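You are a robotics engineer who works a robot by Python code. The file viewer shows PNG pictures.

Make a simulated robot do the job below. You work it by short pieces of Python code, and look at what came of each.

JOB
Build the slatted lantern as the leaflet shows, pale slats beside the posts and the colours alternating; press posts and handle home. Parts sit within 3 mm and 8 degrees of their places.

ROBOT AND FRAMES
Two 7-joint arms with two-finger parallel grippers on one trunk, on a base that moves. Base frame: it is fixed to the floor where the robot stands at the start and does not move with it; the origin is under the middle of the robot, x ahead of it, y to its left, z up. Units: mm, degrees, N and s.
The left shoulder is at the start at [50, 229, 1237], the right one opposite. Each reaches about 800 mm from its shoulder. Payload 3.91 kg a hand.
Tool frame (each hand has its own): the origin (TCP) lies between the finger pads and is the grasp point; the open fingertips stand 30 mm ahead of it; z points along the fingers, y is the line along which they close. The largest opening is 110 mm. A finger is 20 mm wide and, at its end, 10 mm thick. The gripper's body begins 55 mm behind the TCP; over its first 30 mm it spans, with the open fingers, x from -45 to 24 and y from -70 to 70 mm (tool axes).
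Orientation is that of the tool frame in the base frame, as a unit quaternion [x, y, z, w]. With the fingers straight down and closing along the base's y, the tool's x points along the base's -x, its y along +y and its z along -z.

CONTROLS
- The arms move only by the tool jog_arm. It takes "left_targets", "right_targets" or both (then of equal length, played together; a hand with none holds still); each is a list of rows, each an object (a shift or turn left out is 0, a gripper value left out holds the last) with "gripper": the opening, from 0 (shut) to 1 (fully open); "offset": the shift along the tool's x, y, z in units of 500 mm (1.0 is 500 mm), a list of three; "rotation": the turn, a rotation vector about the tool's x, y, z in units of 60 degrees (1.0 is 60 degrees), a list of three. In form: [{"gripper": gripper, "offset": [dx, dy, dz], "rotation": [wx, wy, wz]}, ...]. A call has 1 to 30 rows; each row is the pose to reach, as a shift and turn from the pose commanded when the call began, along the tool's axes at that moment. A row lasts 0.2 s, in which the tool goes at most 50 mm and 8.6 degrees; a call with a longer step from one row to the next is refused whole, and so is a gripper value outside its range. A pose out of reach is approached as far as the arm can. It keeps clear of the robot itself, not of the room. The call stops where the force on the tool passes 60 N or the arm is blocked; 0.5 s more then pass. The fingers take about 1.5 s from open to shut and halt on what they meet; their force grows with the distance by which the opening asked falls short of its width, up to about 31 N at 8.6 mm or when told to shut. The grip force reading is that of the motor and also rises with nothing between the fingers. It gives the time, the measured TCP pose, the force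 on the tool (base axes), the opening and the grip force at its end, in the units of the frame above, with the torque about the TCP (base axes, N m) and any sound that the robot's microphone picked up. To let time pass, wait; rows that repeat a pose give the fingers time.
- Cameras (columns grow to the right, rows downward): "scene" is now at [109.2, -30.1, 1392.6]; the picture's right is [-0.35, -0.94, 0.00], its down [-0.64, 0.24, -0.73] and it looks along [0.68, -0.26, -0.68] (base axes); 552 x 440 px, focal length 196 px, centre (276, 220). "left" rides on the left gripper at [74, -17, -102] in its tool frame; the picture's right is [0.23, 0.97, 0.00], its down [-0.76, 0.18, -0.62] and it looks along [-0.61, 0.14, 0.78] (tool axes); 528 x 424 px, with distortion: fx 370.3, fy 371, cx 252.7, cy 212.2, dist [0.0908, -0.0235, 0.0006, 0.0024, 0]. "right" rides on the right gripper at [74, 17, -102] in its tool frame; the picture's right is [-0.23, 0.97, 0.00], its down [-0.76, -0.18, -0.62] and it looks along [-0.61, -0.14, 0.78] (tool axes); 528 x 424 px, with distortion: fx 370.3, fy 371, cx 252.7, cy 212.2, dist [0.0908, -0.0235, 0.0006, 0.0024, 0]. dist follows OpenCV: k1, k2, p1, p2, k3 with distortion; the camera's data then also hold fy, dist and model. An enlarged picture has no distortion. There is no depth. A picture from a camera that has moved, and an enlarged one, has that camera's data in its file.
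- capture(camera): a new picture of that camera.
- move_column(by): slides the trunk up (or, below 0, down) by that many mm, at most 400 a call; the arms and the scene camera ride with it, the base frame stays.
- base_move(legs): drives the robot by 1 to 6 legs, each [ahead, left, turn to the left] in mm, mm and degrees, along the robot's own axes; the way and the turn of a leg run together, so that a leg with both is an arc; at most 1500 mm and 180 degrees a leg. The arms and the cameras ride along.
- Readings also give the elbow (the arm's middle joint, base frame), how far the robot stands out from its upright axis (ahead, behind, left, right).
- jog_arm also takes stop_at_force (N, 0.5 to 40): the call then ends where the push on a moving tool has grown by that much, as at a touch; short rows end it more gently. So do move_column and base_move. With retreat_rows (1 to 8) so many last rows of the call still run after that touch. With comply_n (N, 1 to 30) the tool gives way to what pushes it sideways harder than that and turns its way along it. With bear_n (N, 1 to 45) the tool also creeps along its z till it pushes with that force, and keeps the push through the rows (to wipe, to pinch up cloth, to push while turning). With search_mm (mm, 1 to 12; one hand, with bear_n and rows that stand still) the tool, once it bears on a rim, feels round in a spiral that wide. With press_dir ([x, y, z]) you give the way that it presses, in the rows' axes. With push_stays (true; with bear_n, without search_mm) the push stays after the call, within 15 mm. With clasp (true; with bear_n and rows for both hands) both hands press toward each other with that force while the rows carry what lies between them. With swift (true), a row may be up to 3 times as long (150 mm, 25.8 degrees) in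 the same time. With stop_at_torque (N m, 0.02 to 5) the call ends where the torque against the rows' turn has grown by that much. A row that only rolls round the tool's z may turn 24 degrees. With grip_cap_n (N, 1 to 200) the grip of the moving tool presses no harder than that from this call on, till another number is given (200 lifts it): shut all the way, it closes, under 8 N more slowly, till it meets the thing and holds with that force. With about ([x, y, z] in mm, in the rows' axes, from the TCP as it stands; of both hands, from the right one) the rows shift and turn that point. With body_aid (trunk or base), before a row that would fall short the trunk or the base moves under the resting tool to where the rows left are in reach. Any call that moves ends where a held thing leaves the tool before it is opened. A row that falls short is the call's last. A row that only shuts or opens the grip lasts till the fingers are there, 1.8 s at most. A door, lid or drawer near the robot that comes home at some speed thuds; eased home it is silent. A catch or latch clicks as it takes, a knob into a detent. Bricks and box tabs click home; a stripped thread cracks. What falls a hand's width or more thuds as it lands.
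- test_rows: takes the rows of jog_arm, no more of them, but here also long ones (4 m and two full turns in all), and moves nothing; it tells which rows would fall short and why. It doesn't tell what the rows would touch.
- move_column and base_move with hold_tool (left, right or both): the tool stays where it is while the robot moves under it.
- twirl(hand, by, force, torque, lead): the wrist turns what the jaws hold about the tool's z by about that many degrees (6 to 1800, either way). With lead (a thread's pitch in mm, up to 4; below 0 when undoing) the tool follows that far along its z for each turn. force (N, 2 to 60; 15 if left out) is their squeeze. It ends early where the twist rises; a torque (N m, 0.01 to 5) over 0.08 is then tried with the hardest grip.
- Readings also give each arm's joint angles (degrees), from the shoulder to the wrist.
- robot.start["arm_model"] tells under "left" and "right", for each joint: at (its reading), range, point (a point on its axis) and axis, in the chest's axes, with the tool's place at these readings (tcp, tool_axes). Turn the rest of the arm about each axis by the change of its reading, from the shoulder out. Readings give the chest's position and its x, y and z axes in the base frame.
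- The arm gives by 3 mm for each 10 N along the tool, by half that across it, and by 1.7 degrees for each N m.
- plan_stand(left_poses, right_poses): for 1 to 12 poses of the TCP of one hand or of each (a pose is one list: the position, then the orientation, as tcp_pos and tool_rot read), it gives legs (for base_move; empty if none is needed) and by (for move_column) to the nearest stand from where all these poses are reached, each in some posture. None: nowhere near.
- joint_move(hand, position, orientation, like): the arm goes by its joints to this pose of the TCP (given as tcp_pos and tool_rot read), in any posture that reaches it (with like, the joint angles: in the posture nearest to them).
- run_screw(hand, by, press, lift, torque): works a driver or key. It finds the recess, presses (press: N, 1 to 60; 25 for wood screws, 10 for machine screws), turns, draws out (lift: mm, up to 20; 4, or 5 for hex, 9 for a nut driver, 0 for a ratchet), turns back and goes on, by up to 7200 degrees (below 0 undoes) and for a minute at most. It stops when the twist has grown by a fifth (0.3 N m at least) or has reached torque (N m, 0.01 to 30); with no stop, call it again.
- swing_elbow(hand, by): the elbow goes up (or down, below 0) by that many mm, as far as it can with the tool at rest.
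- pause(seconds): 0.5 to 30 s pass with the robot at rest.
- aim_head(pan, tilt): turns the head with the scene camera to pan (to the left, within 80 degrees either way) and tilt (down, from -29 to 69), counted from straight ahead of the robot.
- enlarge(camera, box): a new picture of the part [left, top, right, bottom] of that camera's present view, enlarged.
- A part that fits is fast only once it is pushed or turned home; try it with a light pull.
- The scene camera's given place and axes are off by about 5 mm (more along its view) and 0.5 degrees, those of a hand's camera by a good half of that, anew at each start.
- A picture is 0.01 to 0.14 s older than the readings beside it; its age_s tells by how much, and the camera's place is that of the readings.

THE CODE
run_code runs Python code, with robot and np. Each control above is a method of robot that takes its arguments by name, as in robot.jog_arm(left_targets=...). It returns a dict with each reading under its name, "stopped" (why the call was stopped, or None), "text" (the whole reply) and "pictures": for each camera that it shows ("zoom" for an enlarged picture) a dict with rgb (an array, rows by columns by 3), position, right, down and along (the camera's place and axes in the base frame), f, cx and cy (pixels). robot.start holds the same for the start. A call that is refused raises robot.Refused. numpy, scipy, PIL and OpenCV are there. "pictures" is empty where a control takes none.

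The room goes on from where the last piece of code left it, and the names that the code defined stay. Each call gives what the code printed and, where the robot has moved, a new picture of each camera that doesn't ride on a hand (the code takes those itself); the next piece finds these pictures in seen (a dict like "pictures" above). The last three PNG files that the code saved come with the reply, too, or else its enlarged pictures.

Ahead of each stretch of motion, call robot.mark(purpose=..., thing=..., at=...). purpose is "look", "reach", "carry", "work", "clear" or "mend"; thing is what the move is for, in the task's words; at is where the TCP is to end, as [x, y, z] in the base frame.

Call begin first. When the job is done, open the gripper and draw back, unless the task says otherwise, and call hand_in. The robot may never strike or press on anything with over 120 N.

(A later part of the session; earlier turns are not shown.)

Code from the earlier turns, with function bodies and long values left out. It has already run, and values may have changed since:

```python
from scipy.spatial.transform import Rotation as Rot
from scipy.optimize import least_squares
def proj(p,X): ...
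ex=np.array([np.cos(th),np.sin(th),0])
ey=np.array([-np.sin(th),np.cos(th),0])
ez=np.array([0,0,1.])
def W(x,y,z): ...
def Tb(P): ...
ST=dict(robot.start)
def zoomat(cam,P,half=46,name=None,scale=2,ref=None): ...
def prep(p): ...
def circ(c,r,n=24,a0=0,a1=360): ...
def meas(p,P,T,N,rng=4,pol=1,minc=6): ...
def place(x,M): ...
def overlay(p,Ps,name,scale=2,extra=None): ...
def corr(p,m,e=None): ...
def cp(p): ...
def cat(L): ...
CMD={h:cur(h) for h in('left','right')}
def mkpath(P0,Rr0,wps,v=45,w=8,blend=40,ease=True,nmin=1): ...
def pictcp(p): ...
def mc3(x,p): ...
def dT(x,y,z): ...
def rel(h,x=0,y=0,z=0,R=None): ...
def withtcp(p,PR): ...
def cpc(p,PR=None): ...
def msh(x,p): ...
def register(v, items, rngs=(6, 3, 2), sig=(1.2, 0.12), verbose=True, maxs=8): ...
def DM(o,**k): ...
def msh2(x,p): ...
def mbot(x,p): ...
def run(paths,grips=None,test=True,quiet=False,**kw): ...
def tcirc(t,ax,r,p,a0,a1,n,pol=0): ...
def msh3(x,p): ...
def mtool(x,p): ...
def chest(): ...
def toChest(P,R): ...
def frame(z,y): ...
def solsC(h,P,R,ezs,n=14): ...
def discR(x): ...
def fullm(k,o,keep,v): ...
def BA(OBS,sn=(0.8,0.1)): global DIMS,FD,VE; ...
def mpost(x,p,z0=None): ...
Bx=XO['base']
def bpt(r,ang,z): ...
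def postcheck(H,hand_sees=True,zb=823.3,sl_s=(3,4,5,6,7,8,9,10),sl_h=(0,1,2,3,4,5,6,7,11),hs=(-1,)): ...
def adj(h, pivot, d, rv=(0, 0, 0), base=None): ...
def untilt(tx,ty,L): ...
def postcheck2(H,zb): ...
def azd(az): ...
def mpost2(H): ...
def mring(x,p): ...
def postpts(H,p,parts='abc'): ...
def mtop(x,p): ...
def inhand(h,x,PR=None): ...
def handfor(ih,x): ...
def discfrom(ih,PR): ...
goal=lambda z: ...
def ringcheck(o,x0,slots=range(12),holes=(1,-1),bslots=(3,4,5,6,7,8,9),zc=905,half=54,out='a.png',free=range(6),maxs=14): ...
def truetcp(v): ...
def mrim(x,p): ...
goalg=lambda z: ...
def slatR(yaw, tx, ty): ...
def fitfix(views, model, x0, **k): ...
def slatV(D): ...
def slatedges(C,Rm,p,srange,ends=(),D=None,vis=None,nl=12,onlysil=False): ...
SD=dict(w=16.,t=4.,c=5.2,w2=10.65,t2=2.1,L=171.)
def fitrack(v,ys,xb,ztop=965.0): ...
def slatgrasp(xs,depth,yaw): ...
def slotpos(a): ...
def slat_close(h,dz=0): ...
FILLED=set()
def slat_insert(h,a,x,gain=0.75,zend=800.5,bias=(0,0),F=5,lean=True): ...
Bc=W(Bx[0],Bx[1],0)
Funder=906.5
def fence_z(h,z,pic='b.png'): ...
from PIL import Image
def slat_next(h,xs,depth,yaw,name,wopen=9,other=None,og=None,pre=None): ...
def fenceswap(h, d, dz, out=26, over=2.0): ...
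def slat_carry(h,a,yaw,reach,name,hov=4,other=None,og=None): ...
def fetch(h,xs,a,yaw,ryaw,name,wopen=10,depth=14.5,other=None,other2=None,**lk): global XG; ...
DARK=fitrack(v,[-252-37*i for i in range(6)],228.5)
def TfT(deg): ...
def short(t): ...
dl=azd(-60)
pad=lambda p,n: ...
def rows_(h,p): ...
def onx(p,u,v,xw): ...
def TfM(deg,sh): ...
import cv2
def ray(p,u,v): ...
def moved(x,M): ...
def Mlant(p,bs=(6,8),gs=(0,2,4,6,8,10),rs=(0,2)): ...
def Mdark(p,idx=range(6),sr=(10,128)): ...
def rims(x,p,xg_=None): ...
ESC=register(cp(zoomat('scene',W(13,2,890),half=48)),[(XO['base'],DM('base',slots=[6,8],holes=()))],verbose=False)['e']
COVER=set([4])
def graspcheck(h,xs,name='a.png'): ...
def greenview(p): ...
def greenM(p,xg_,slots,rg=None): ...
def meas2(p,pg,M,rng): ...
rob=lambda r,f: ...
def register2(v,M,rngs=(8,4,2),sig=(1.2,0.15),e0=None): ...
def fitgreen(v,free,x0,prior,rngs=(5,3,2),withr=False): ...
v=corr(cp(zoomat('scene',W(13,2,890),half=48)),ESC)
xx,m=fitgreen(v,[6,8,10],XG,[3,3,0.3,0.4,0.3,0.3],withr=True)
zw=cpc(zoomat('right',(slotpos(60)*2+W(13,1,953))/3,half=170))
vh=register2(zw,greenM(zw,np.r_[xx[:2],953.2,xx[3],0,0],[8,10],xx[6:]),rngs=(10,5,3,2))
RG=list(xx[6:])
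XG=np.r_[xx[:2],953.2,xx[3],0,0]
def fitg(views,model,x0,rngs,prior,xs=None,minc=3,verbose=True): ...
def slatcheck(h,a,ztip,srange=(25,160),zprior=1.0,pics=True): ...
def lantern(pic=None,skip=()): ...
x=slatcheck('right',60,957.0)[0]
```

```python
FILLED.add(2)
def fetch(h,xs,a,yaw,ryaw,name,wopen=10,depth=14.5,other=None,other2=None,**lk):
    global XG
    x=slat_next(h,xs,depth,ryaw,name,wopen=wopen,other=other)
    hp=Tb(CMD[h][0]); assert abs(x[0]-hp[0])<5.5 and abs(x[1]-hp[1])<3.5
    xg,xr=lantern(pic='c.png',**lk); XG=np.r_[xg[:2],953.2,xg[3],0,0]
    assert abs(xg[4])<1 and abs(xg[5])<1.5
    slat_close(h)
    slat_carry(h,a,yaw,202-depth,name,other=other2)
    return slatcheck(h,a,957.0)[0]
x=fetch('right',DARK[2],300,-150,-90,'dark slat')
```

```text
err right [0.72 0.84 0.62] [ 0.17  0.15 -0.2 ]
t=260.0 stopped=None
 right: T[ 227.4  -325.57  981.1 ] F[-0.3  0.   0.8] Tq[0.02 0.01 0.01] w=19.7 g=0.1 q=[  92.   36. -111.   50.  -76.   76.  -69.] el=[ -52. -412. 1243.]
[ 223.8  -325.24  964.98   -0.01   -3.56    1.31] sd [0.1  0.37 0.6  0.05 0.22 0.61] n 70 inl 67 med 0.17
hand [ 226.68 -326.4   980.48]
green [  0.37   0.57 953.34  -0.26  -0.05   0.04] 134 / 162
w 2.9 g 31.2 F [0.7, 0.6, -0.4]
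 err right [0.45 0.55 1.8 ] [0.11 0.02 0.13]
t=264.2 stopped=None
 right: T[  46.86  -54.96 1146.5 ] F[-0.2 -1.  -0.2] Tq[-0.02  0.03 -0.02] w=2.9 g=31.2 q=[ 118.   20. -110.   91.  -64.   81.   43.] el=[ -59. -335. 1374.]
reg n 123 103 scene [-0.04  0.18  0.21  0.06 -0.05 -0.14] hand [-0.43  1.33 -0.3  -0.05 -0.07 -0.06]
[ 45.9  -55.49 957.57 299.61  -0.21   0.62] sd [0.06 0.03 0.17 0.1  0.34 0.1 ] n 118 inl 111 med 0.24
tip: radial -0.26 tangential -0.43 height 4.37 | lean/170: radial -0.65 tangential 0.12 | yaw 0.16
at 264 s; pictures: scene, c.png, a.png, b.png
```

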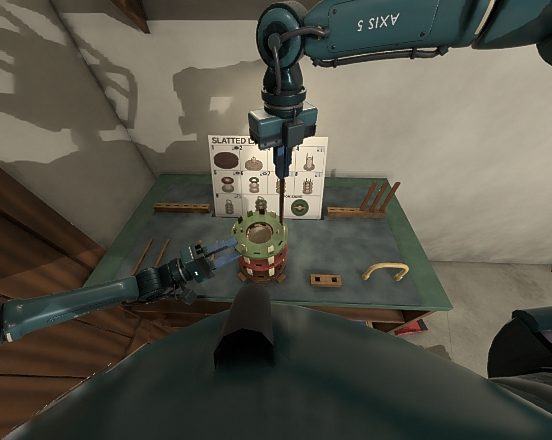

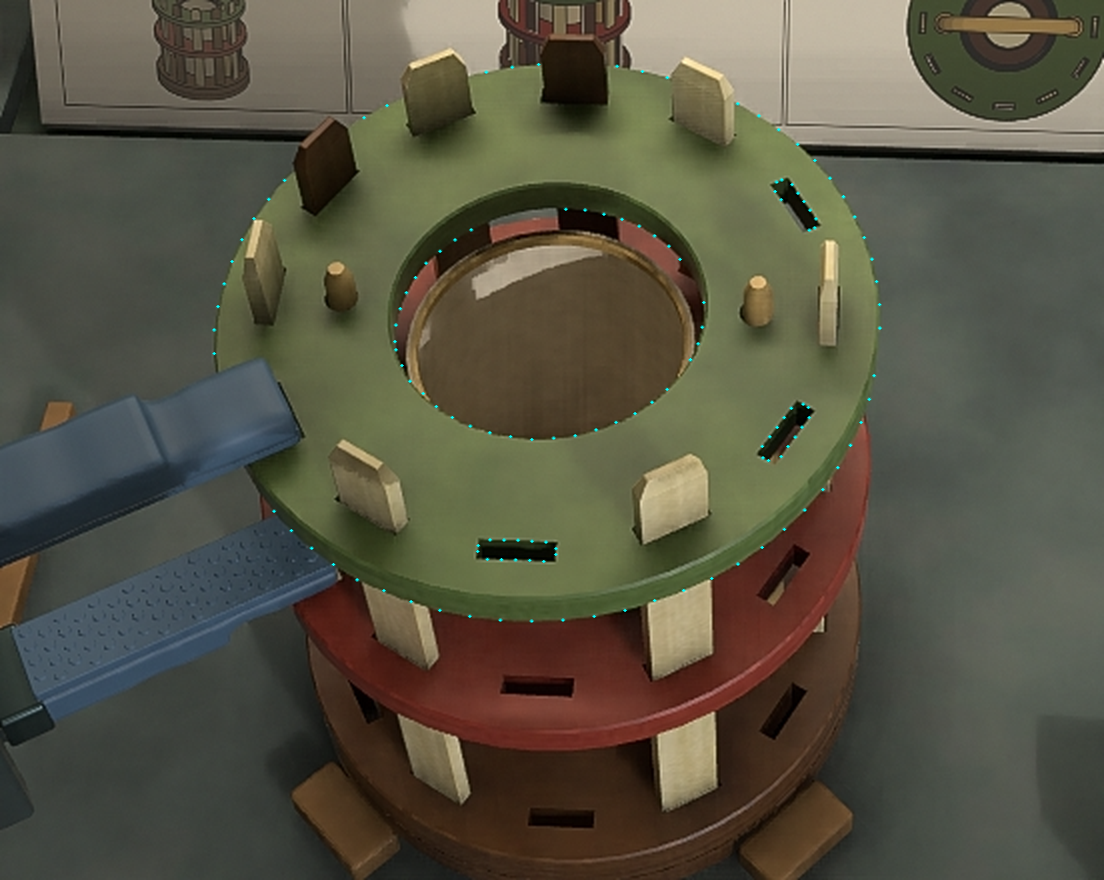

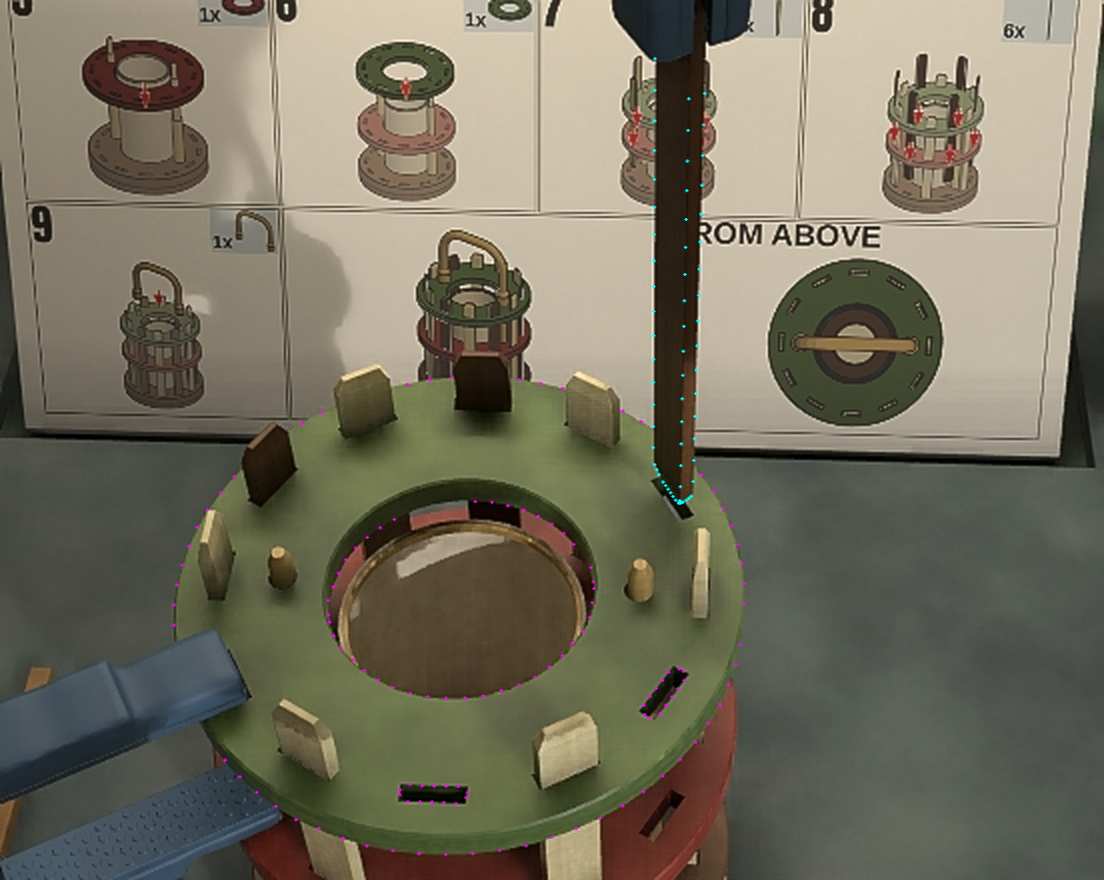

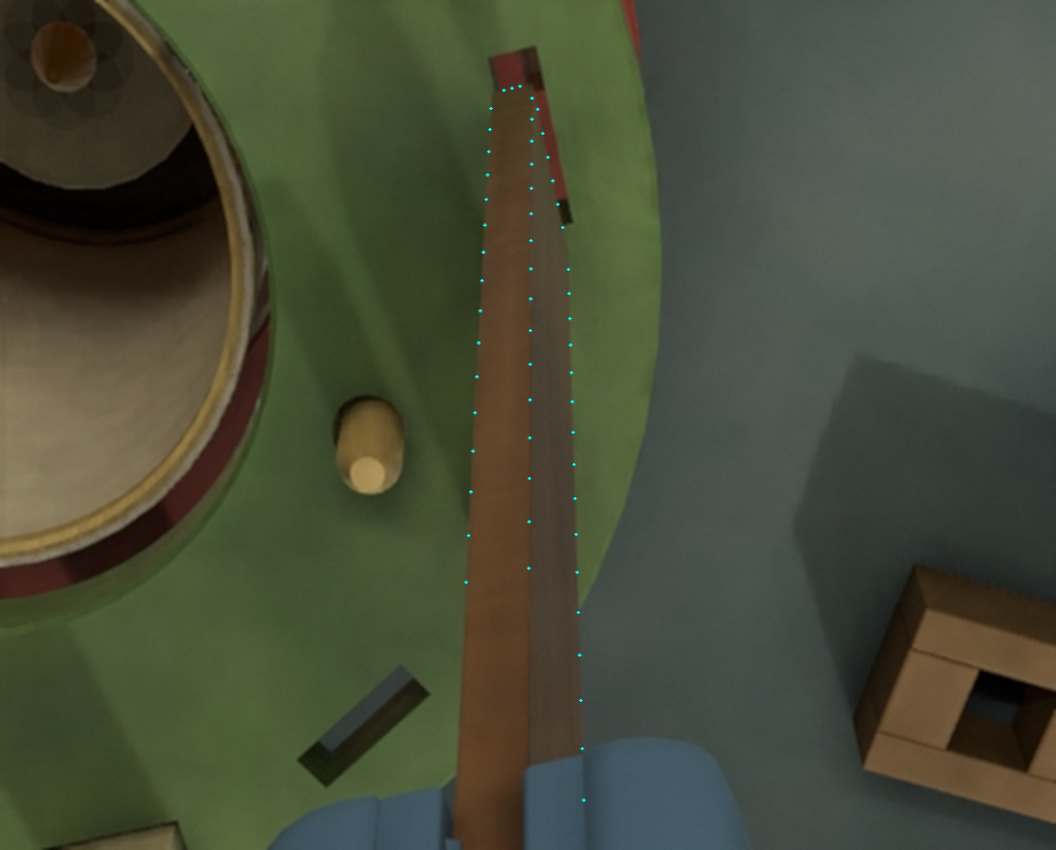

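```python
o,zt=slat_insert('right',300,x)
xg,_=lantern(pic='a.png',skip=(10,))
dz=fence_z('left',zoomat('left',Bc-70*dl+ez*922,half=200),pic='b.png'); tz=Tb(CMD['left'][0])[2]+dz; print('true z',tz)
```

```text
err right [ 0.07 -0.56  3.27] [-0.2   0.08  0.26]
t=272.4 stopped=None
 right: T[ 47.17 -56.63 990.9 ] F[-0.5 -0.3  4.1] Tq[-0.07  0.07  0.  ] w=2.9 g=31.4 q=[ 103.   17. -119.   92.  -77.   65.   48.] el=[ -32. -322. 1302.]
tip z about 803.8
green [  0.34   0.45 953.5   -0.16  -0.03   0.05] 118 / 148
[-0.06] sd [0.05] n 50 inl 27 med 0.96
hand is above its bookkeeping by 0.064439623989339
true z 928.3644396239893
at 272 s; pictures: scene, a.png, b.png
```

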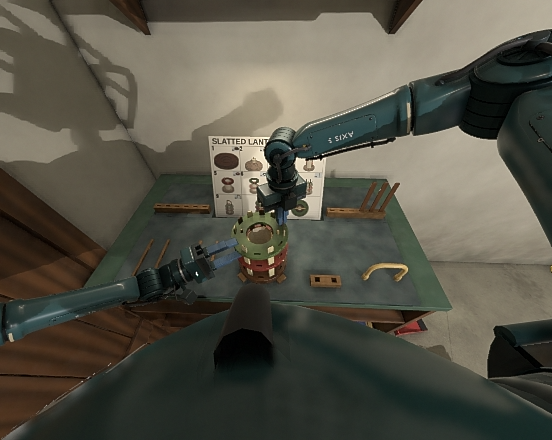

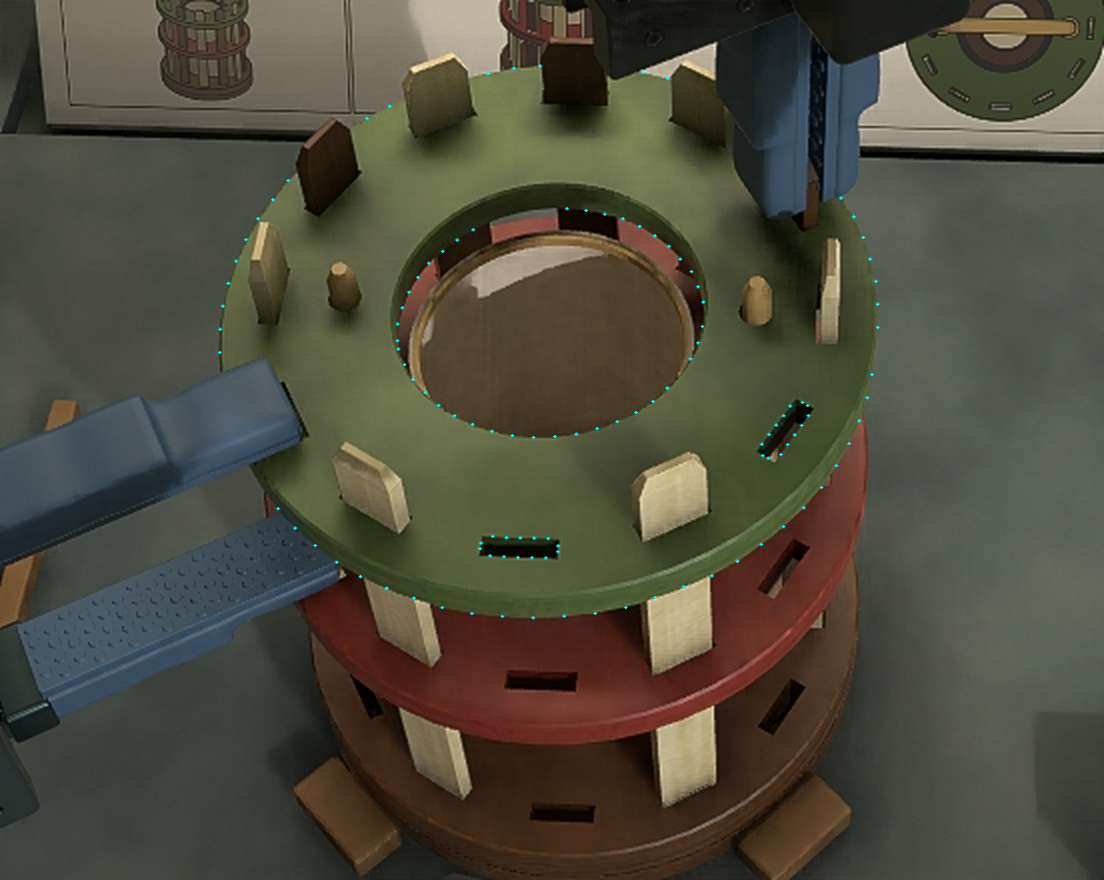

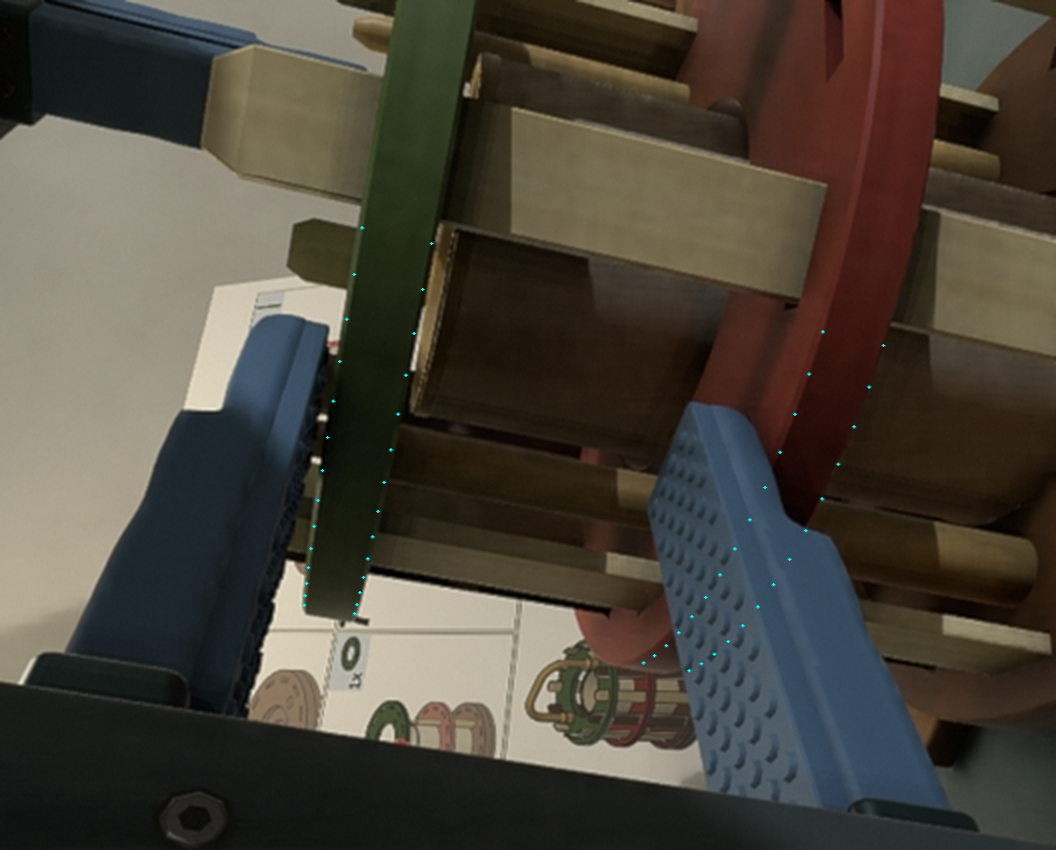

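```python
FILLED.add(10); COVER=set()
def fenceswap2(h,d,dz,out=30,over=2.0,back=0):
    P,R=CMD[h]; s=np.sign(dz); a=P+ez*(-s*1.2)-d*out; b=P+ez*(dz+s*over)
    return mkpath(P,R,[(P+ez*(-s*1.2)-d*6,R,8),(a,R,14),(b-d*out,R,14),(b-d*back,R,10),(P-d*back+ez*(dz+s*0.6),R,2)],blend=5)
pl=fenceswap2('left',dl,Funder-tz,out=28,back=6.5); print(np.array([[(p[0]-Bc)@dl,p[0][2]] for p in pl]).round(1).tolist())
xq=slat_next('right',DARK[3],14.5,-90,'dark slat',wopen=10,other={'left':pl})
dz=fence_z('left',zoomat('left',Bc-70*dl+ez*912,half=200)); tz=Tb(CMD['left'][0])[2]+dz; print('true z',tz)
xg,_=lantern(pic='c.png')
```

```text
[[-98.4, 929.1], [-110.9, 929.5], [-121.8, 926.4], [-122.0, 912.7], [-118.0, 904.5], [-108.0, 904.4], [-100.6, 905.0], [-100.5, 905.8]]
 err right [-0.41  0.62 -0.78] [-0.08  0.09 -0.04]
 err left [0.48 0.62 0.36] [ 0.11 -0.14 -0.13]
t=276.6 stopped=None
 right: T[ 225.83 -362.66  979.7 ] F[ 0.2  0.1 -0.9] Tq[0.04 0.02 0.03] w=19.6 g=0.1 q=[  92.   39. -112.   49.  -75.   75.  -73.] el=[ -59. -429. 1242.]
 left: T[-36.14  88.97 906.2 ] F[0.2 0.  0.3] Tq[ 0.01 -0.03  0.01] w=51.9 g=0.0 q=[  42.   53.  -94.   95. -148.  -38.  -75.] el=[-301.  424. 1092.]
[ 224.46 -362.19  965.45   -0.01   -3.1     1.53] sd [0.11 0.42 0.65 0.05 0.16 0.52] n 68 inl 66 med 0.2
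hand [ 226.24 -363.28  980.48]
[-0.29] sd [0.05] n 40 inl 29 med 0.63
hand is above its bookkeeping by 0.2948166312920394
true z 906.1303770073027
green [  0.24   0.47 953.48  -0.13  -0.1    0.11] 138 / 162
at 277 s; pictures: scene, a.png, b.png, c.png
```

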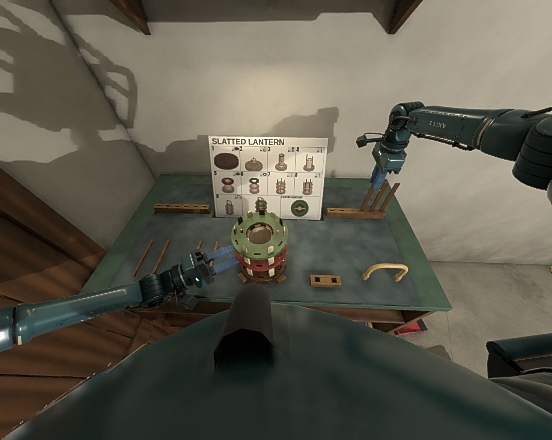

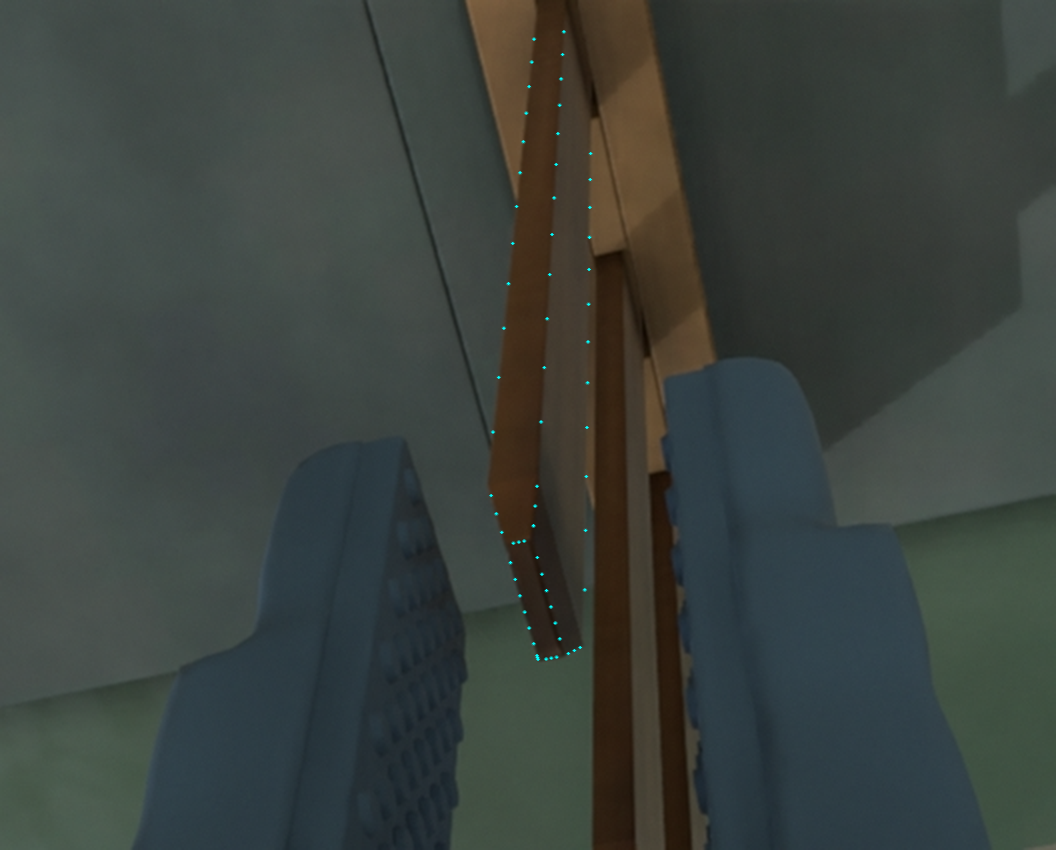

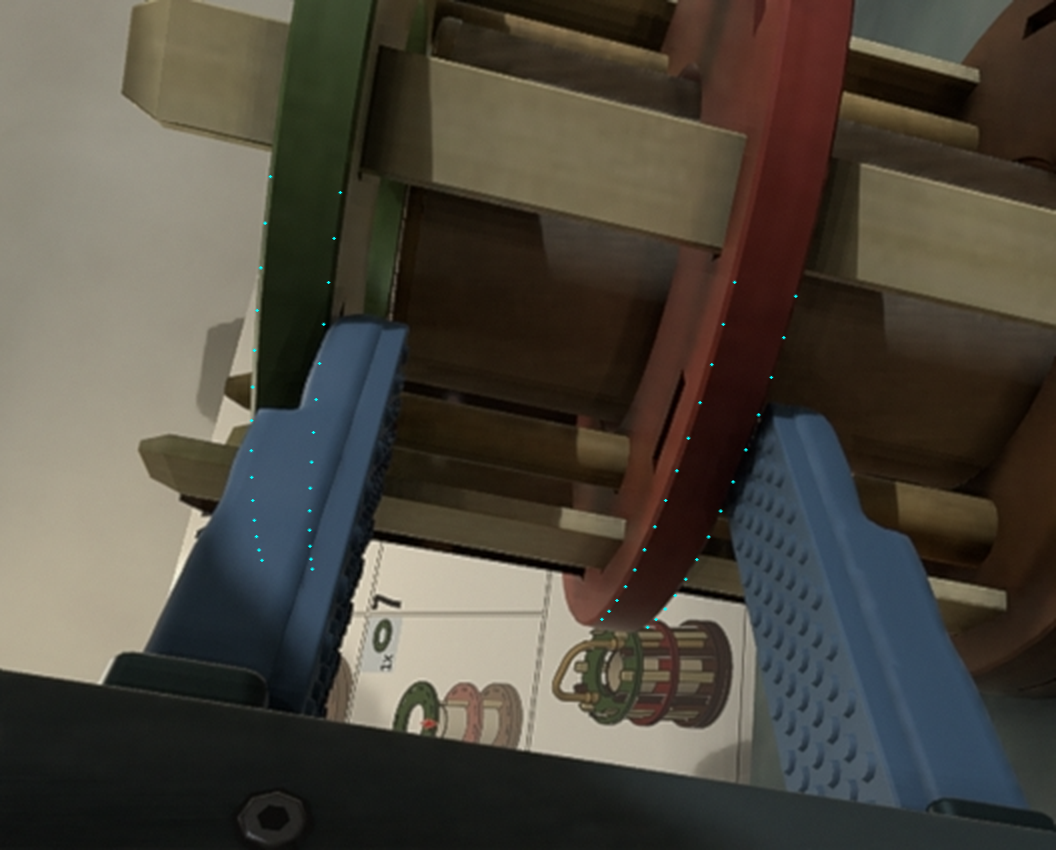

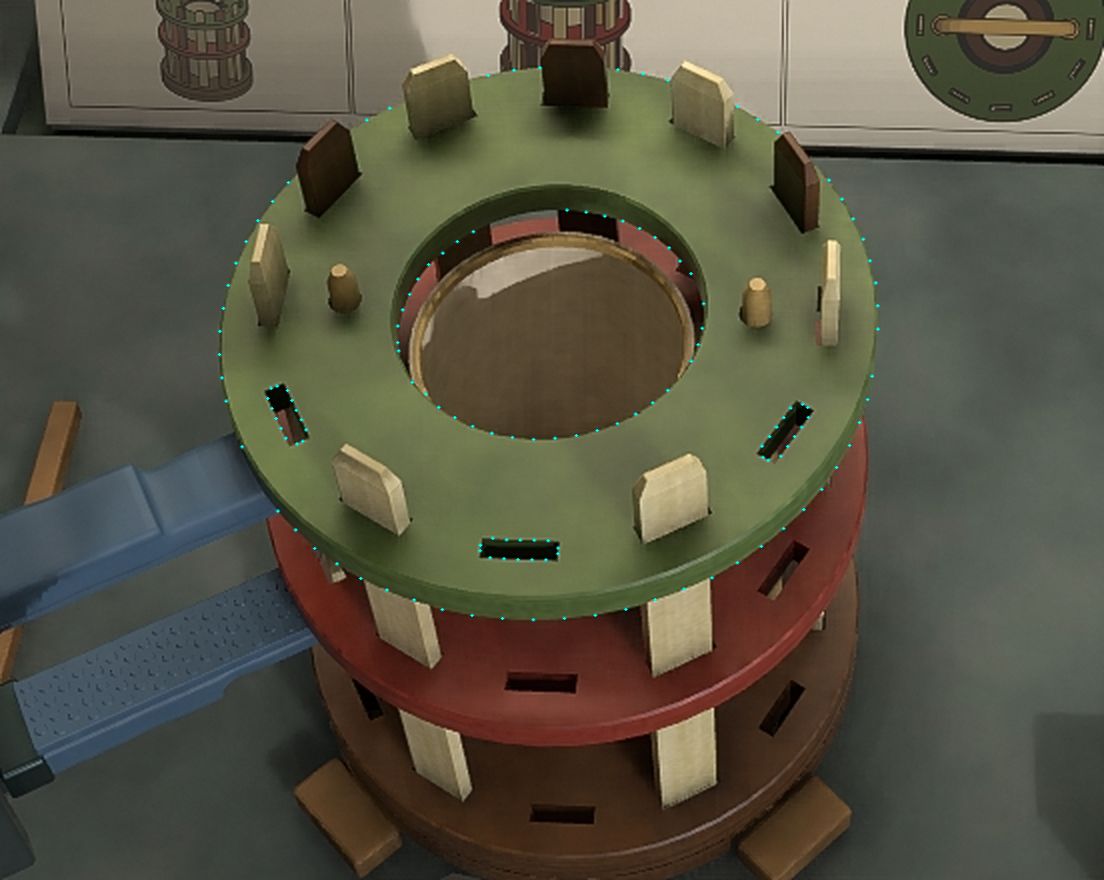

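```python
XG=np.r_[xg[:2],953.2,xg[3],0,0]
slat_close('right')
slat_carry('right',120,-150,187.5,'dark slat')
x=slatcheck('right',120,957.0)[0]
```

```text
w 2.9 g 30.5 F [0.4, 0.2, 0.9]
 err right [ 0.41 -0.85  0.2 ] [0.11 0.02 0.36]
t=281.5 stopped=None
 right: T[ -18.25   58.27 1144.9 ] F[-0.5  0.7  0.3] Tq[0.04 0.   0.  ] w=2.9 g=31.0 q=[ 120.    0. -109.   85.  -57.   77.   53.] el=[ -69. -232. 1392.]
reg n 125 80 scene [ 0.02  0.31  0.27  0.05 -0.06 -0.1 ] hand [-0.4   0.01  0.79 -0.02  0.03 -0.1 ]
[-17.59  59.65 957.47 119.67  -0.24   0.3 ] sd [0.06 0.03 0.19 0.11 0.52 0.17] n 115 inl 111 med 0.13
tip: radial -0.07 tangential -1.19 height 4.27 | lean/170: radial 0.38 tangential 0.06 | yaw 0.10
at 282 s; pictures: scene, a.png, b.png
```

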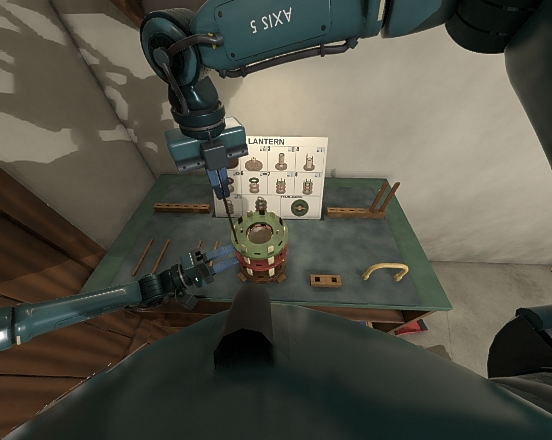

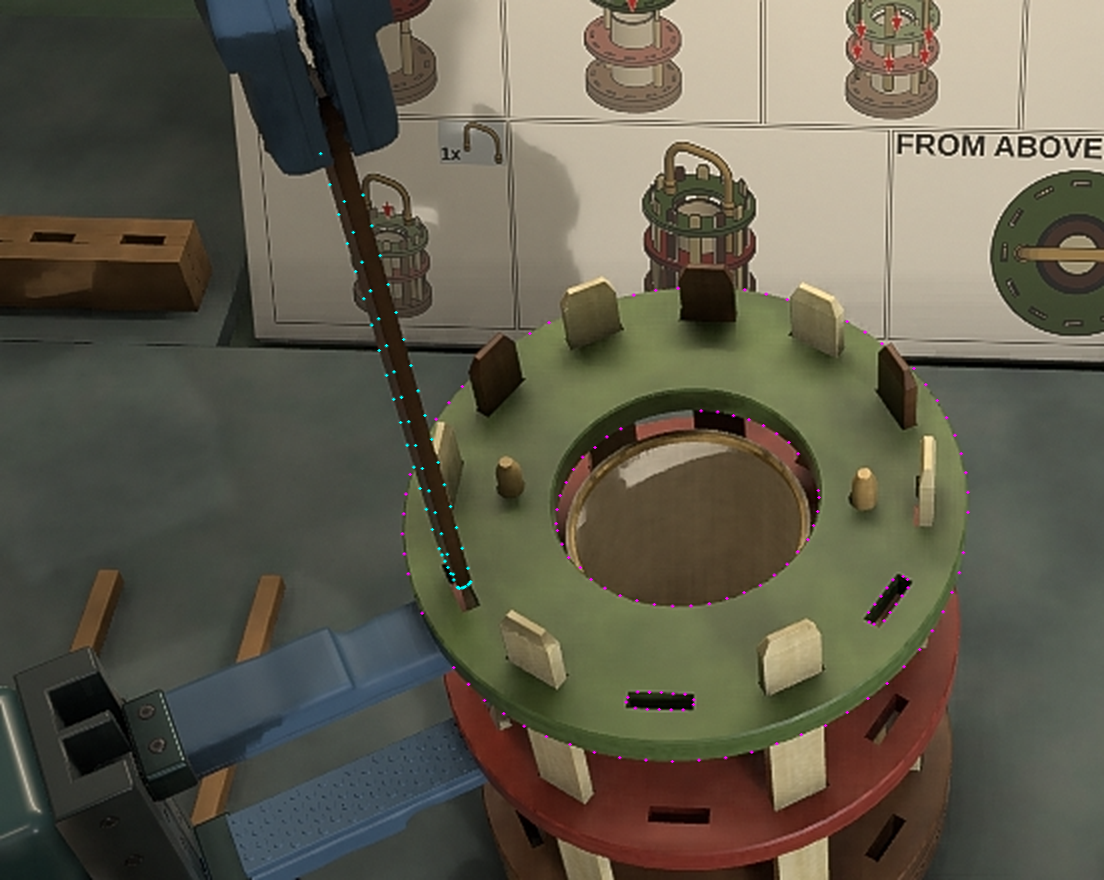

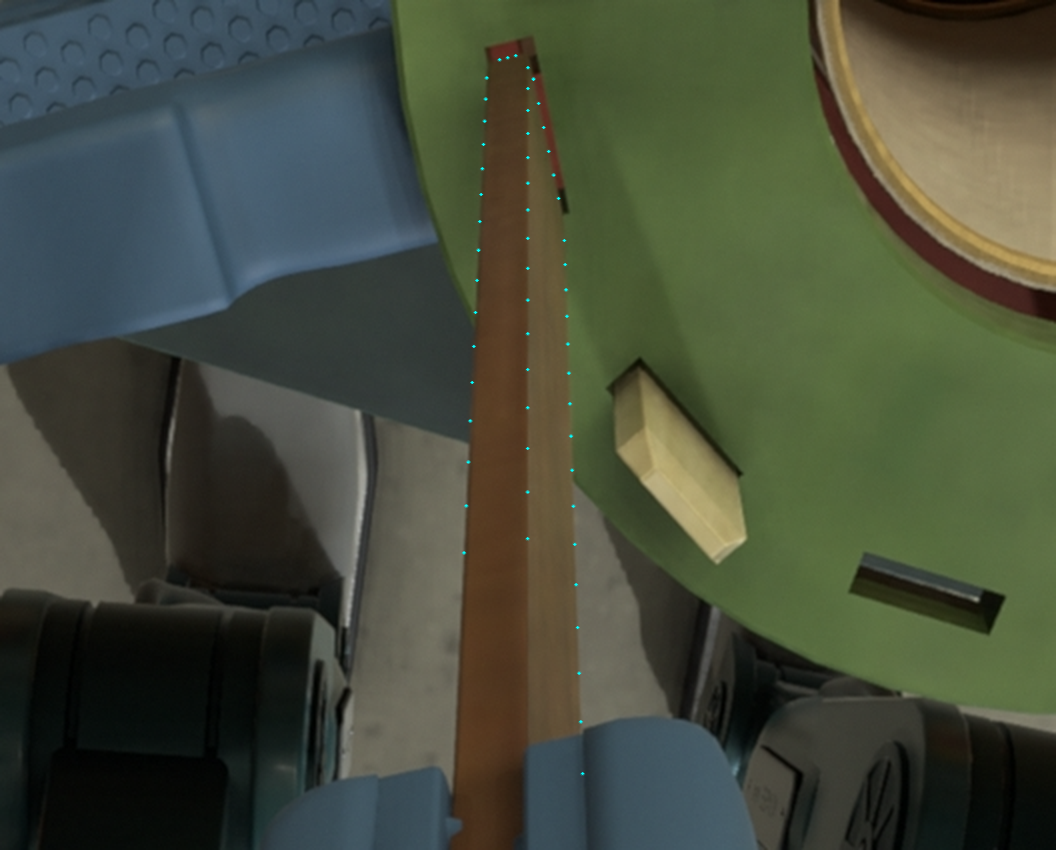

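```python
o,zt=slat_insert('right',120,x)
print(ST['left_contact_force'])
xg,_=lantern(pic='a.png',skip=(4,))
o=robot.capture(camera='left'); Image.fromarray(o['pictures']['left']['rgb']).resize((1056,848),Image.BICUBIC).save('b.png')
```

```text
err right [0.13 0.2  2.57] [ 0.02 -0.03 -0.25]
t=289.6 stopped=None
 right: T[-19.39  58.53 990.3 ] F[0.  0.6 4. ] Tq[-0.01  0.04  0.01] w=2.9 g=31.0 q=[ 107.   -4. -121.   86.  -68.   60.   59.] el=[ -45. -207. 1321.]
tip z about 803.1
[1.1, 0.8, -0.7]
green [  0.13   0.34 953.42   0.24  -0.04   0.05] 113 / 148
at 290 s; pictures: scene, a.png, b.png
```

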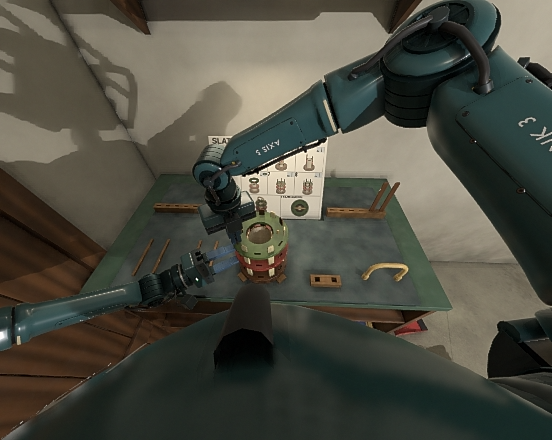

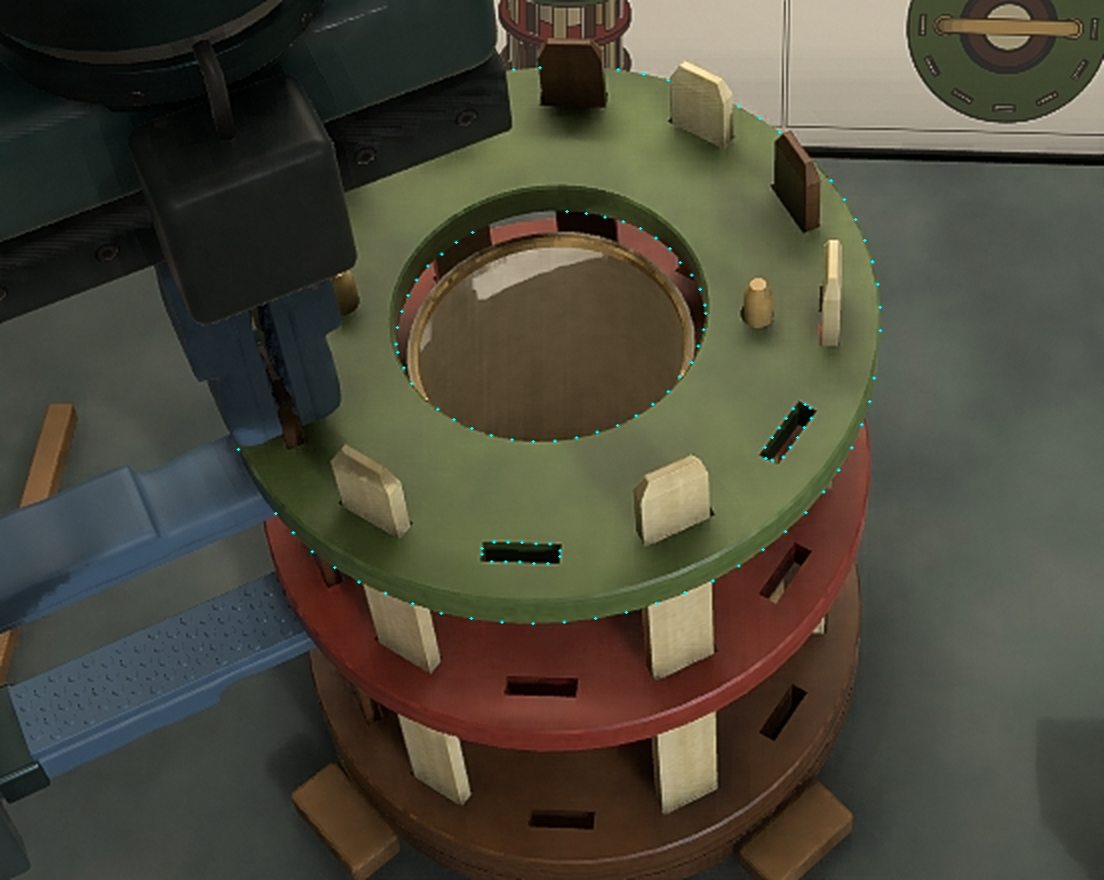

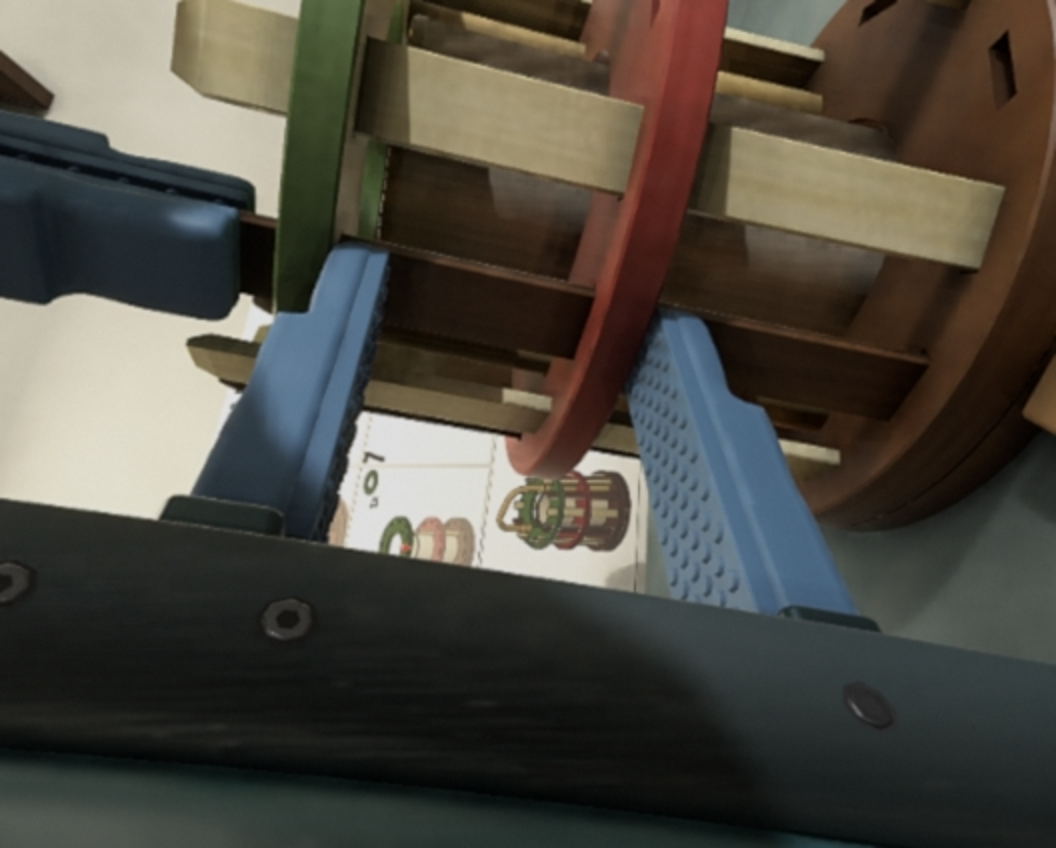

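```python
FILLED.add(4)
x=fetch('right',DARK[4],180,-90,-90,'dark slat')
```

```text
err right [ 0.18 -1.67  0.42] [-0.16  0.01 -0.2 ]
t=294.3 stopped=None
 right: T[ 226.26 -401.91  980.9 ] F[-0.3 -0.1 -0.5] Tq[ 0.    0.01 -0.02] w=19.8 g=0.1 q=[  93.   40. -119.   45.  -69.   73.  -80.] el=[ -60. -432. 1251.]
[ 223.72 -398.22  965.72   -0.     -2.79    1.72] sd [0.1  0.37 0.61 0.05 0.16 0.47] n 71 inl 68 med 0.18
hand [ 226.08 -400.25  980.48]
green [  0.17   0.27 953.29   0.24  -0.06   0.06] 127 / 148
w 3.1 g 30.7 F [-0.3, 0.0, 0.0]
 err right [ 1.87 -0.34  0.7 ] [ 0.16 -0.01 -0.04]
t=298.9 stopped=None
 right: T[ -50.26    1.31 1145.4 ] F[ 0.  -0.6 -0.9] Tq[-0.01  0.02  0.01] w=3.1 g=31.1 q=[ 124.   11. -109.  102.  -59.   74.   -1.] el=[ -72. -291. 1407.]
reg n 104 62 scene [-0.07  0.28  0.31  0.06 -0.04 -0.14] hand [ 0.09  0.11  1.29 -0.02 -0.01  0.09]
[-51.65   1.79 958.01 180.1   -0.56  -0.42] sd [0.03 0.06 0.24 0.1  0.06 0.14] n 113 inl 95 med 0.23
tip: radial -0.48 tangential -0.13 height 4.81 | lean/170: radial 0.56 tangential 0.42 | yaw 0.16
at 299 s; pictures: scene, c.png, a.png, b.png
```

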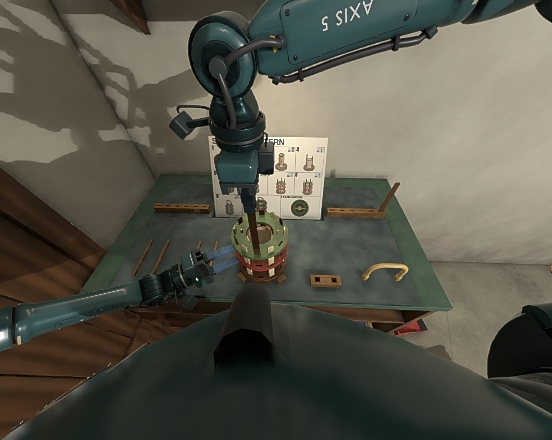

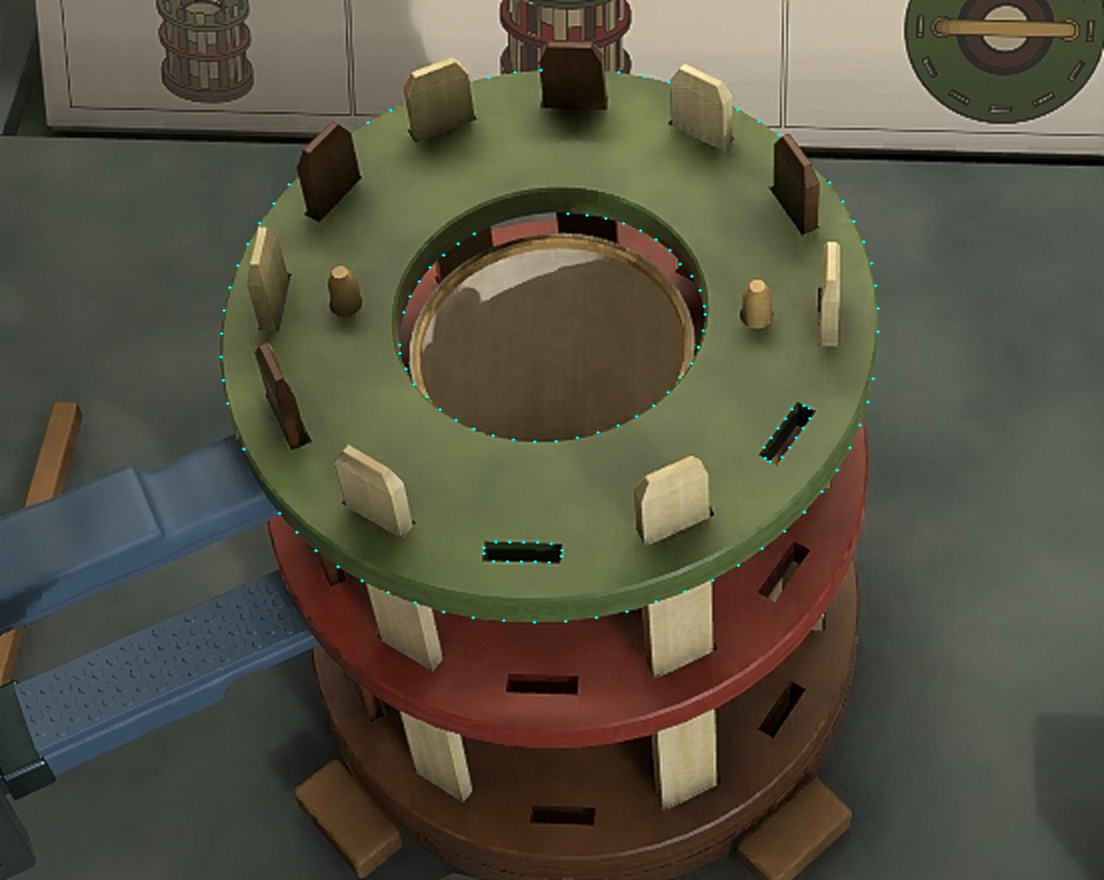

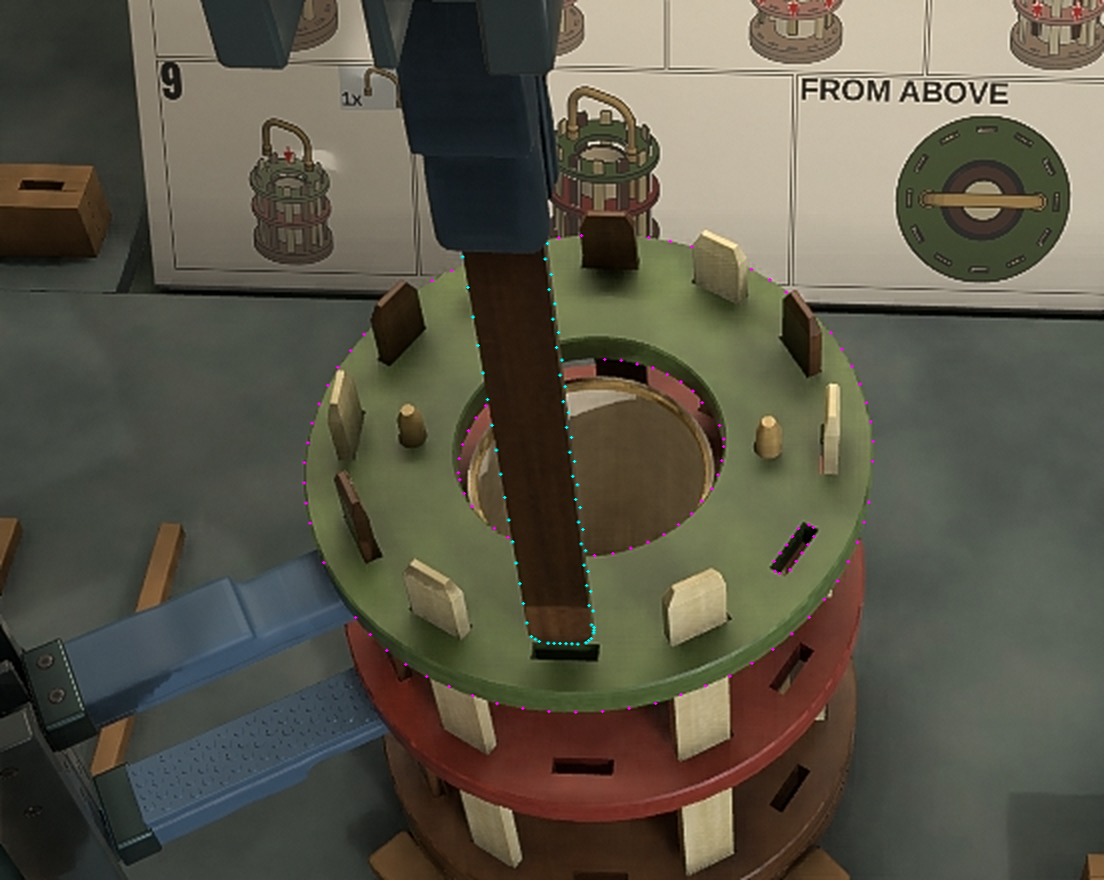

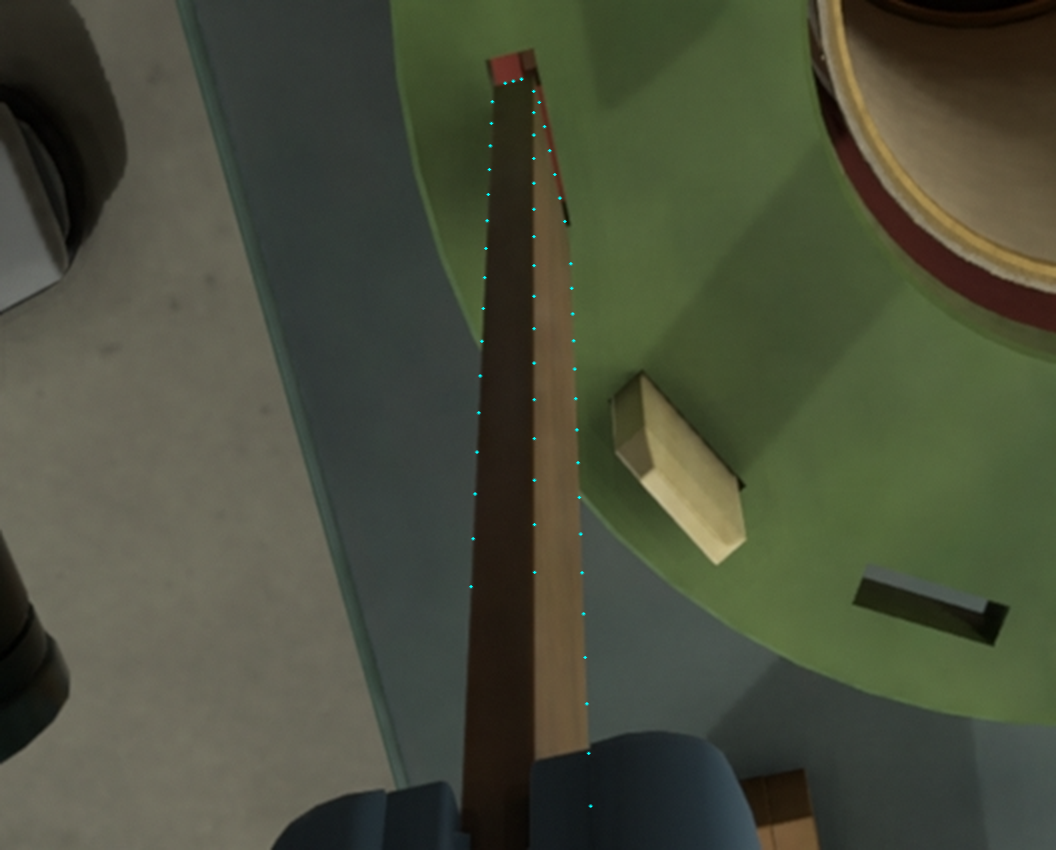

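```python
o,zt=slat_insert('right',180,x)
z=zoomat('scene',W(13,2,890),half=52,name='a.png')
o=robot.capture(camera='left'); Image.fromarray(o['pictures']['left']['rgb']).resize((1056,848),Image.BICUBIC).save('b.png')
```

```text
err right [-0.25  0.87  2.31] [-0.06  0.01  0.17]
t=306.9 stopped=None
 right: T[-52.36   2.76 989.5 ] F[ 0.6 -0.3  4.9] Tq[-0.02  0.    0.02] w=3.1 g=31.7 q=[ 110.    4. -123.  103.  -74.   57.    6.] el=[ -42. -250. 1337.]
tip z about 802.8
at 307 s; pictures: scene, a.png, b.png
```

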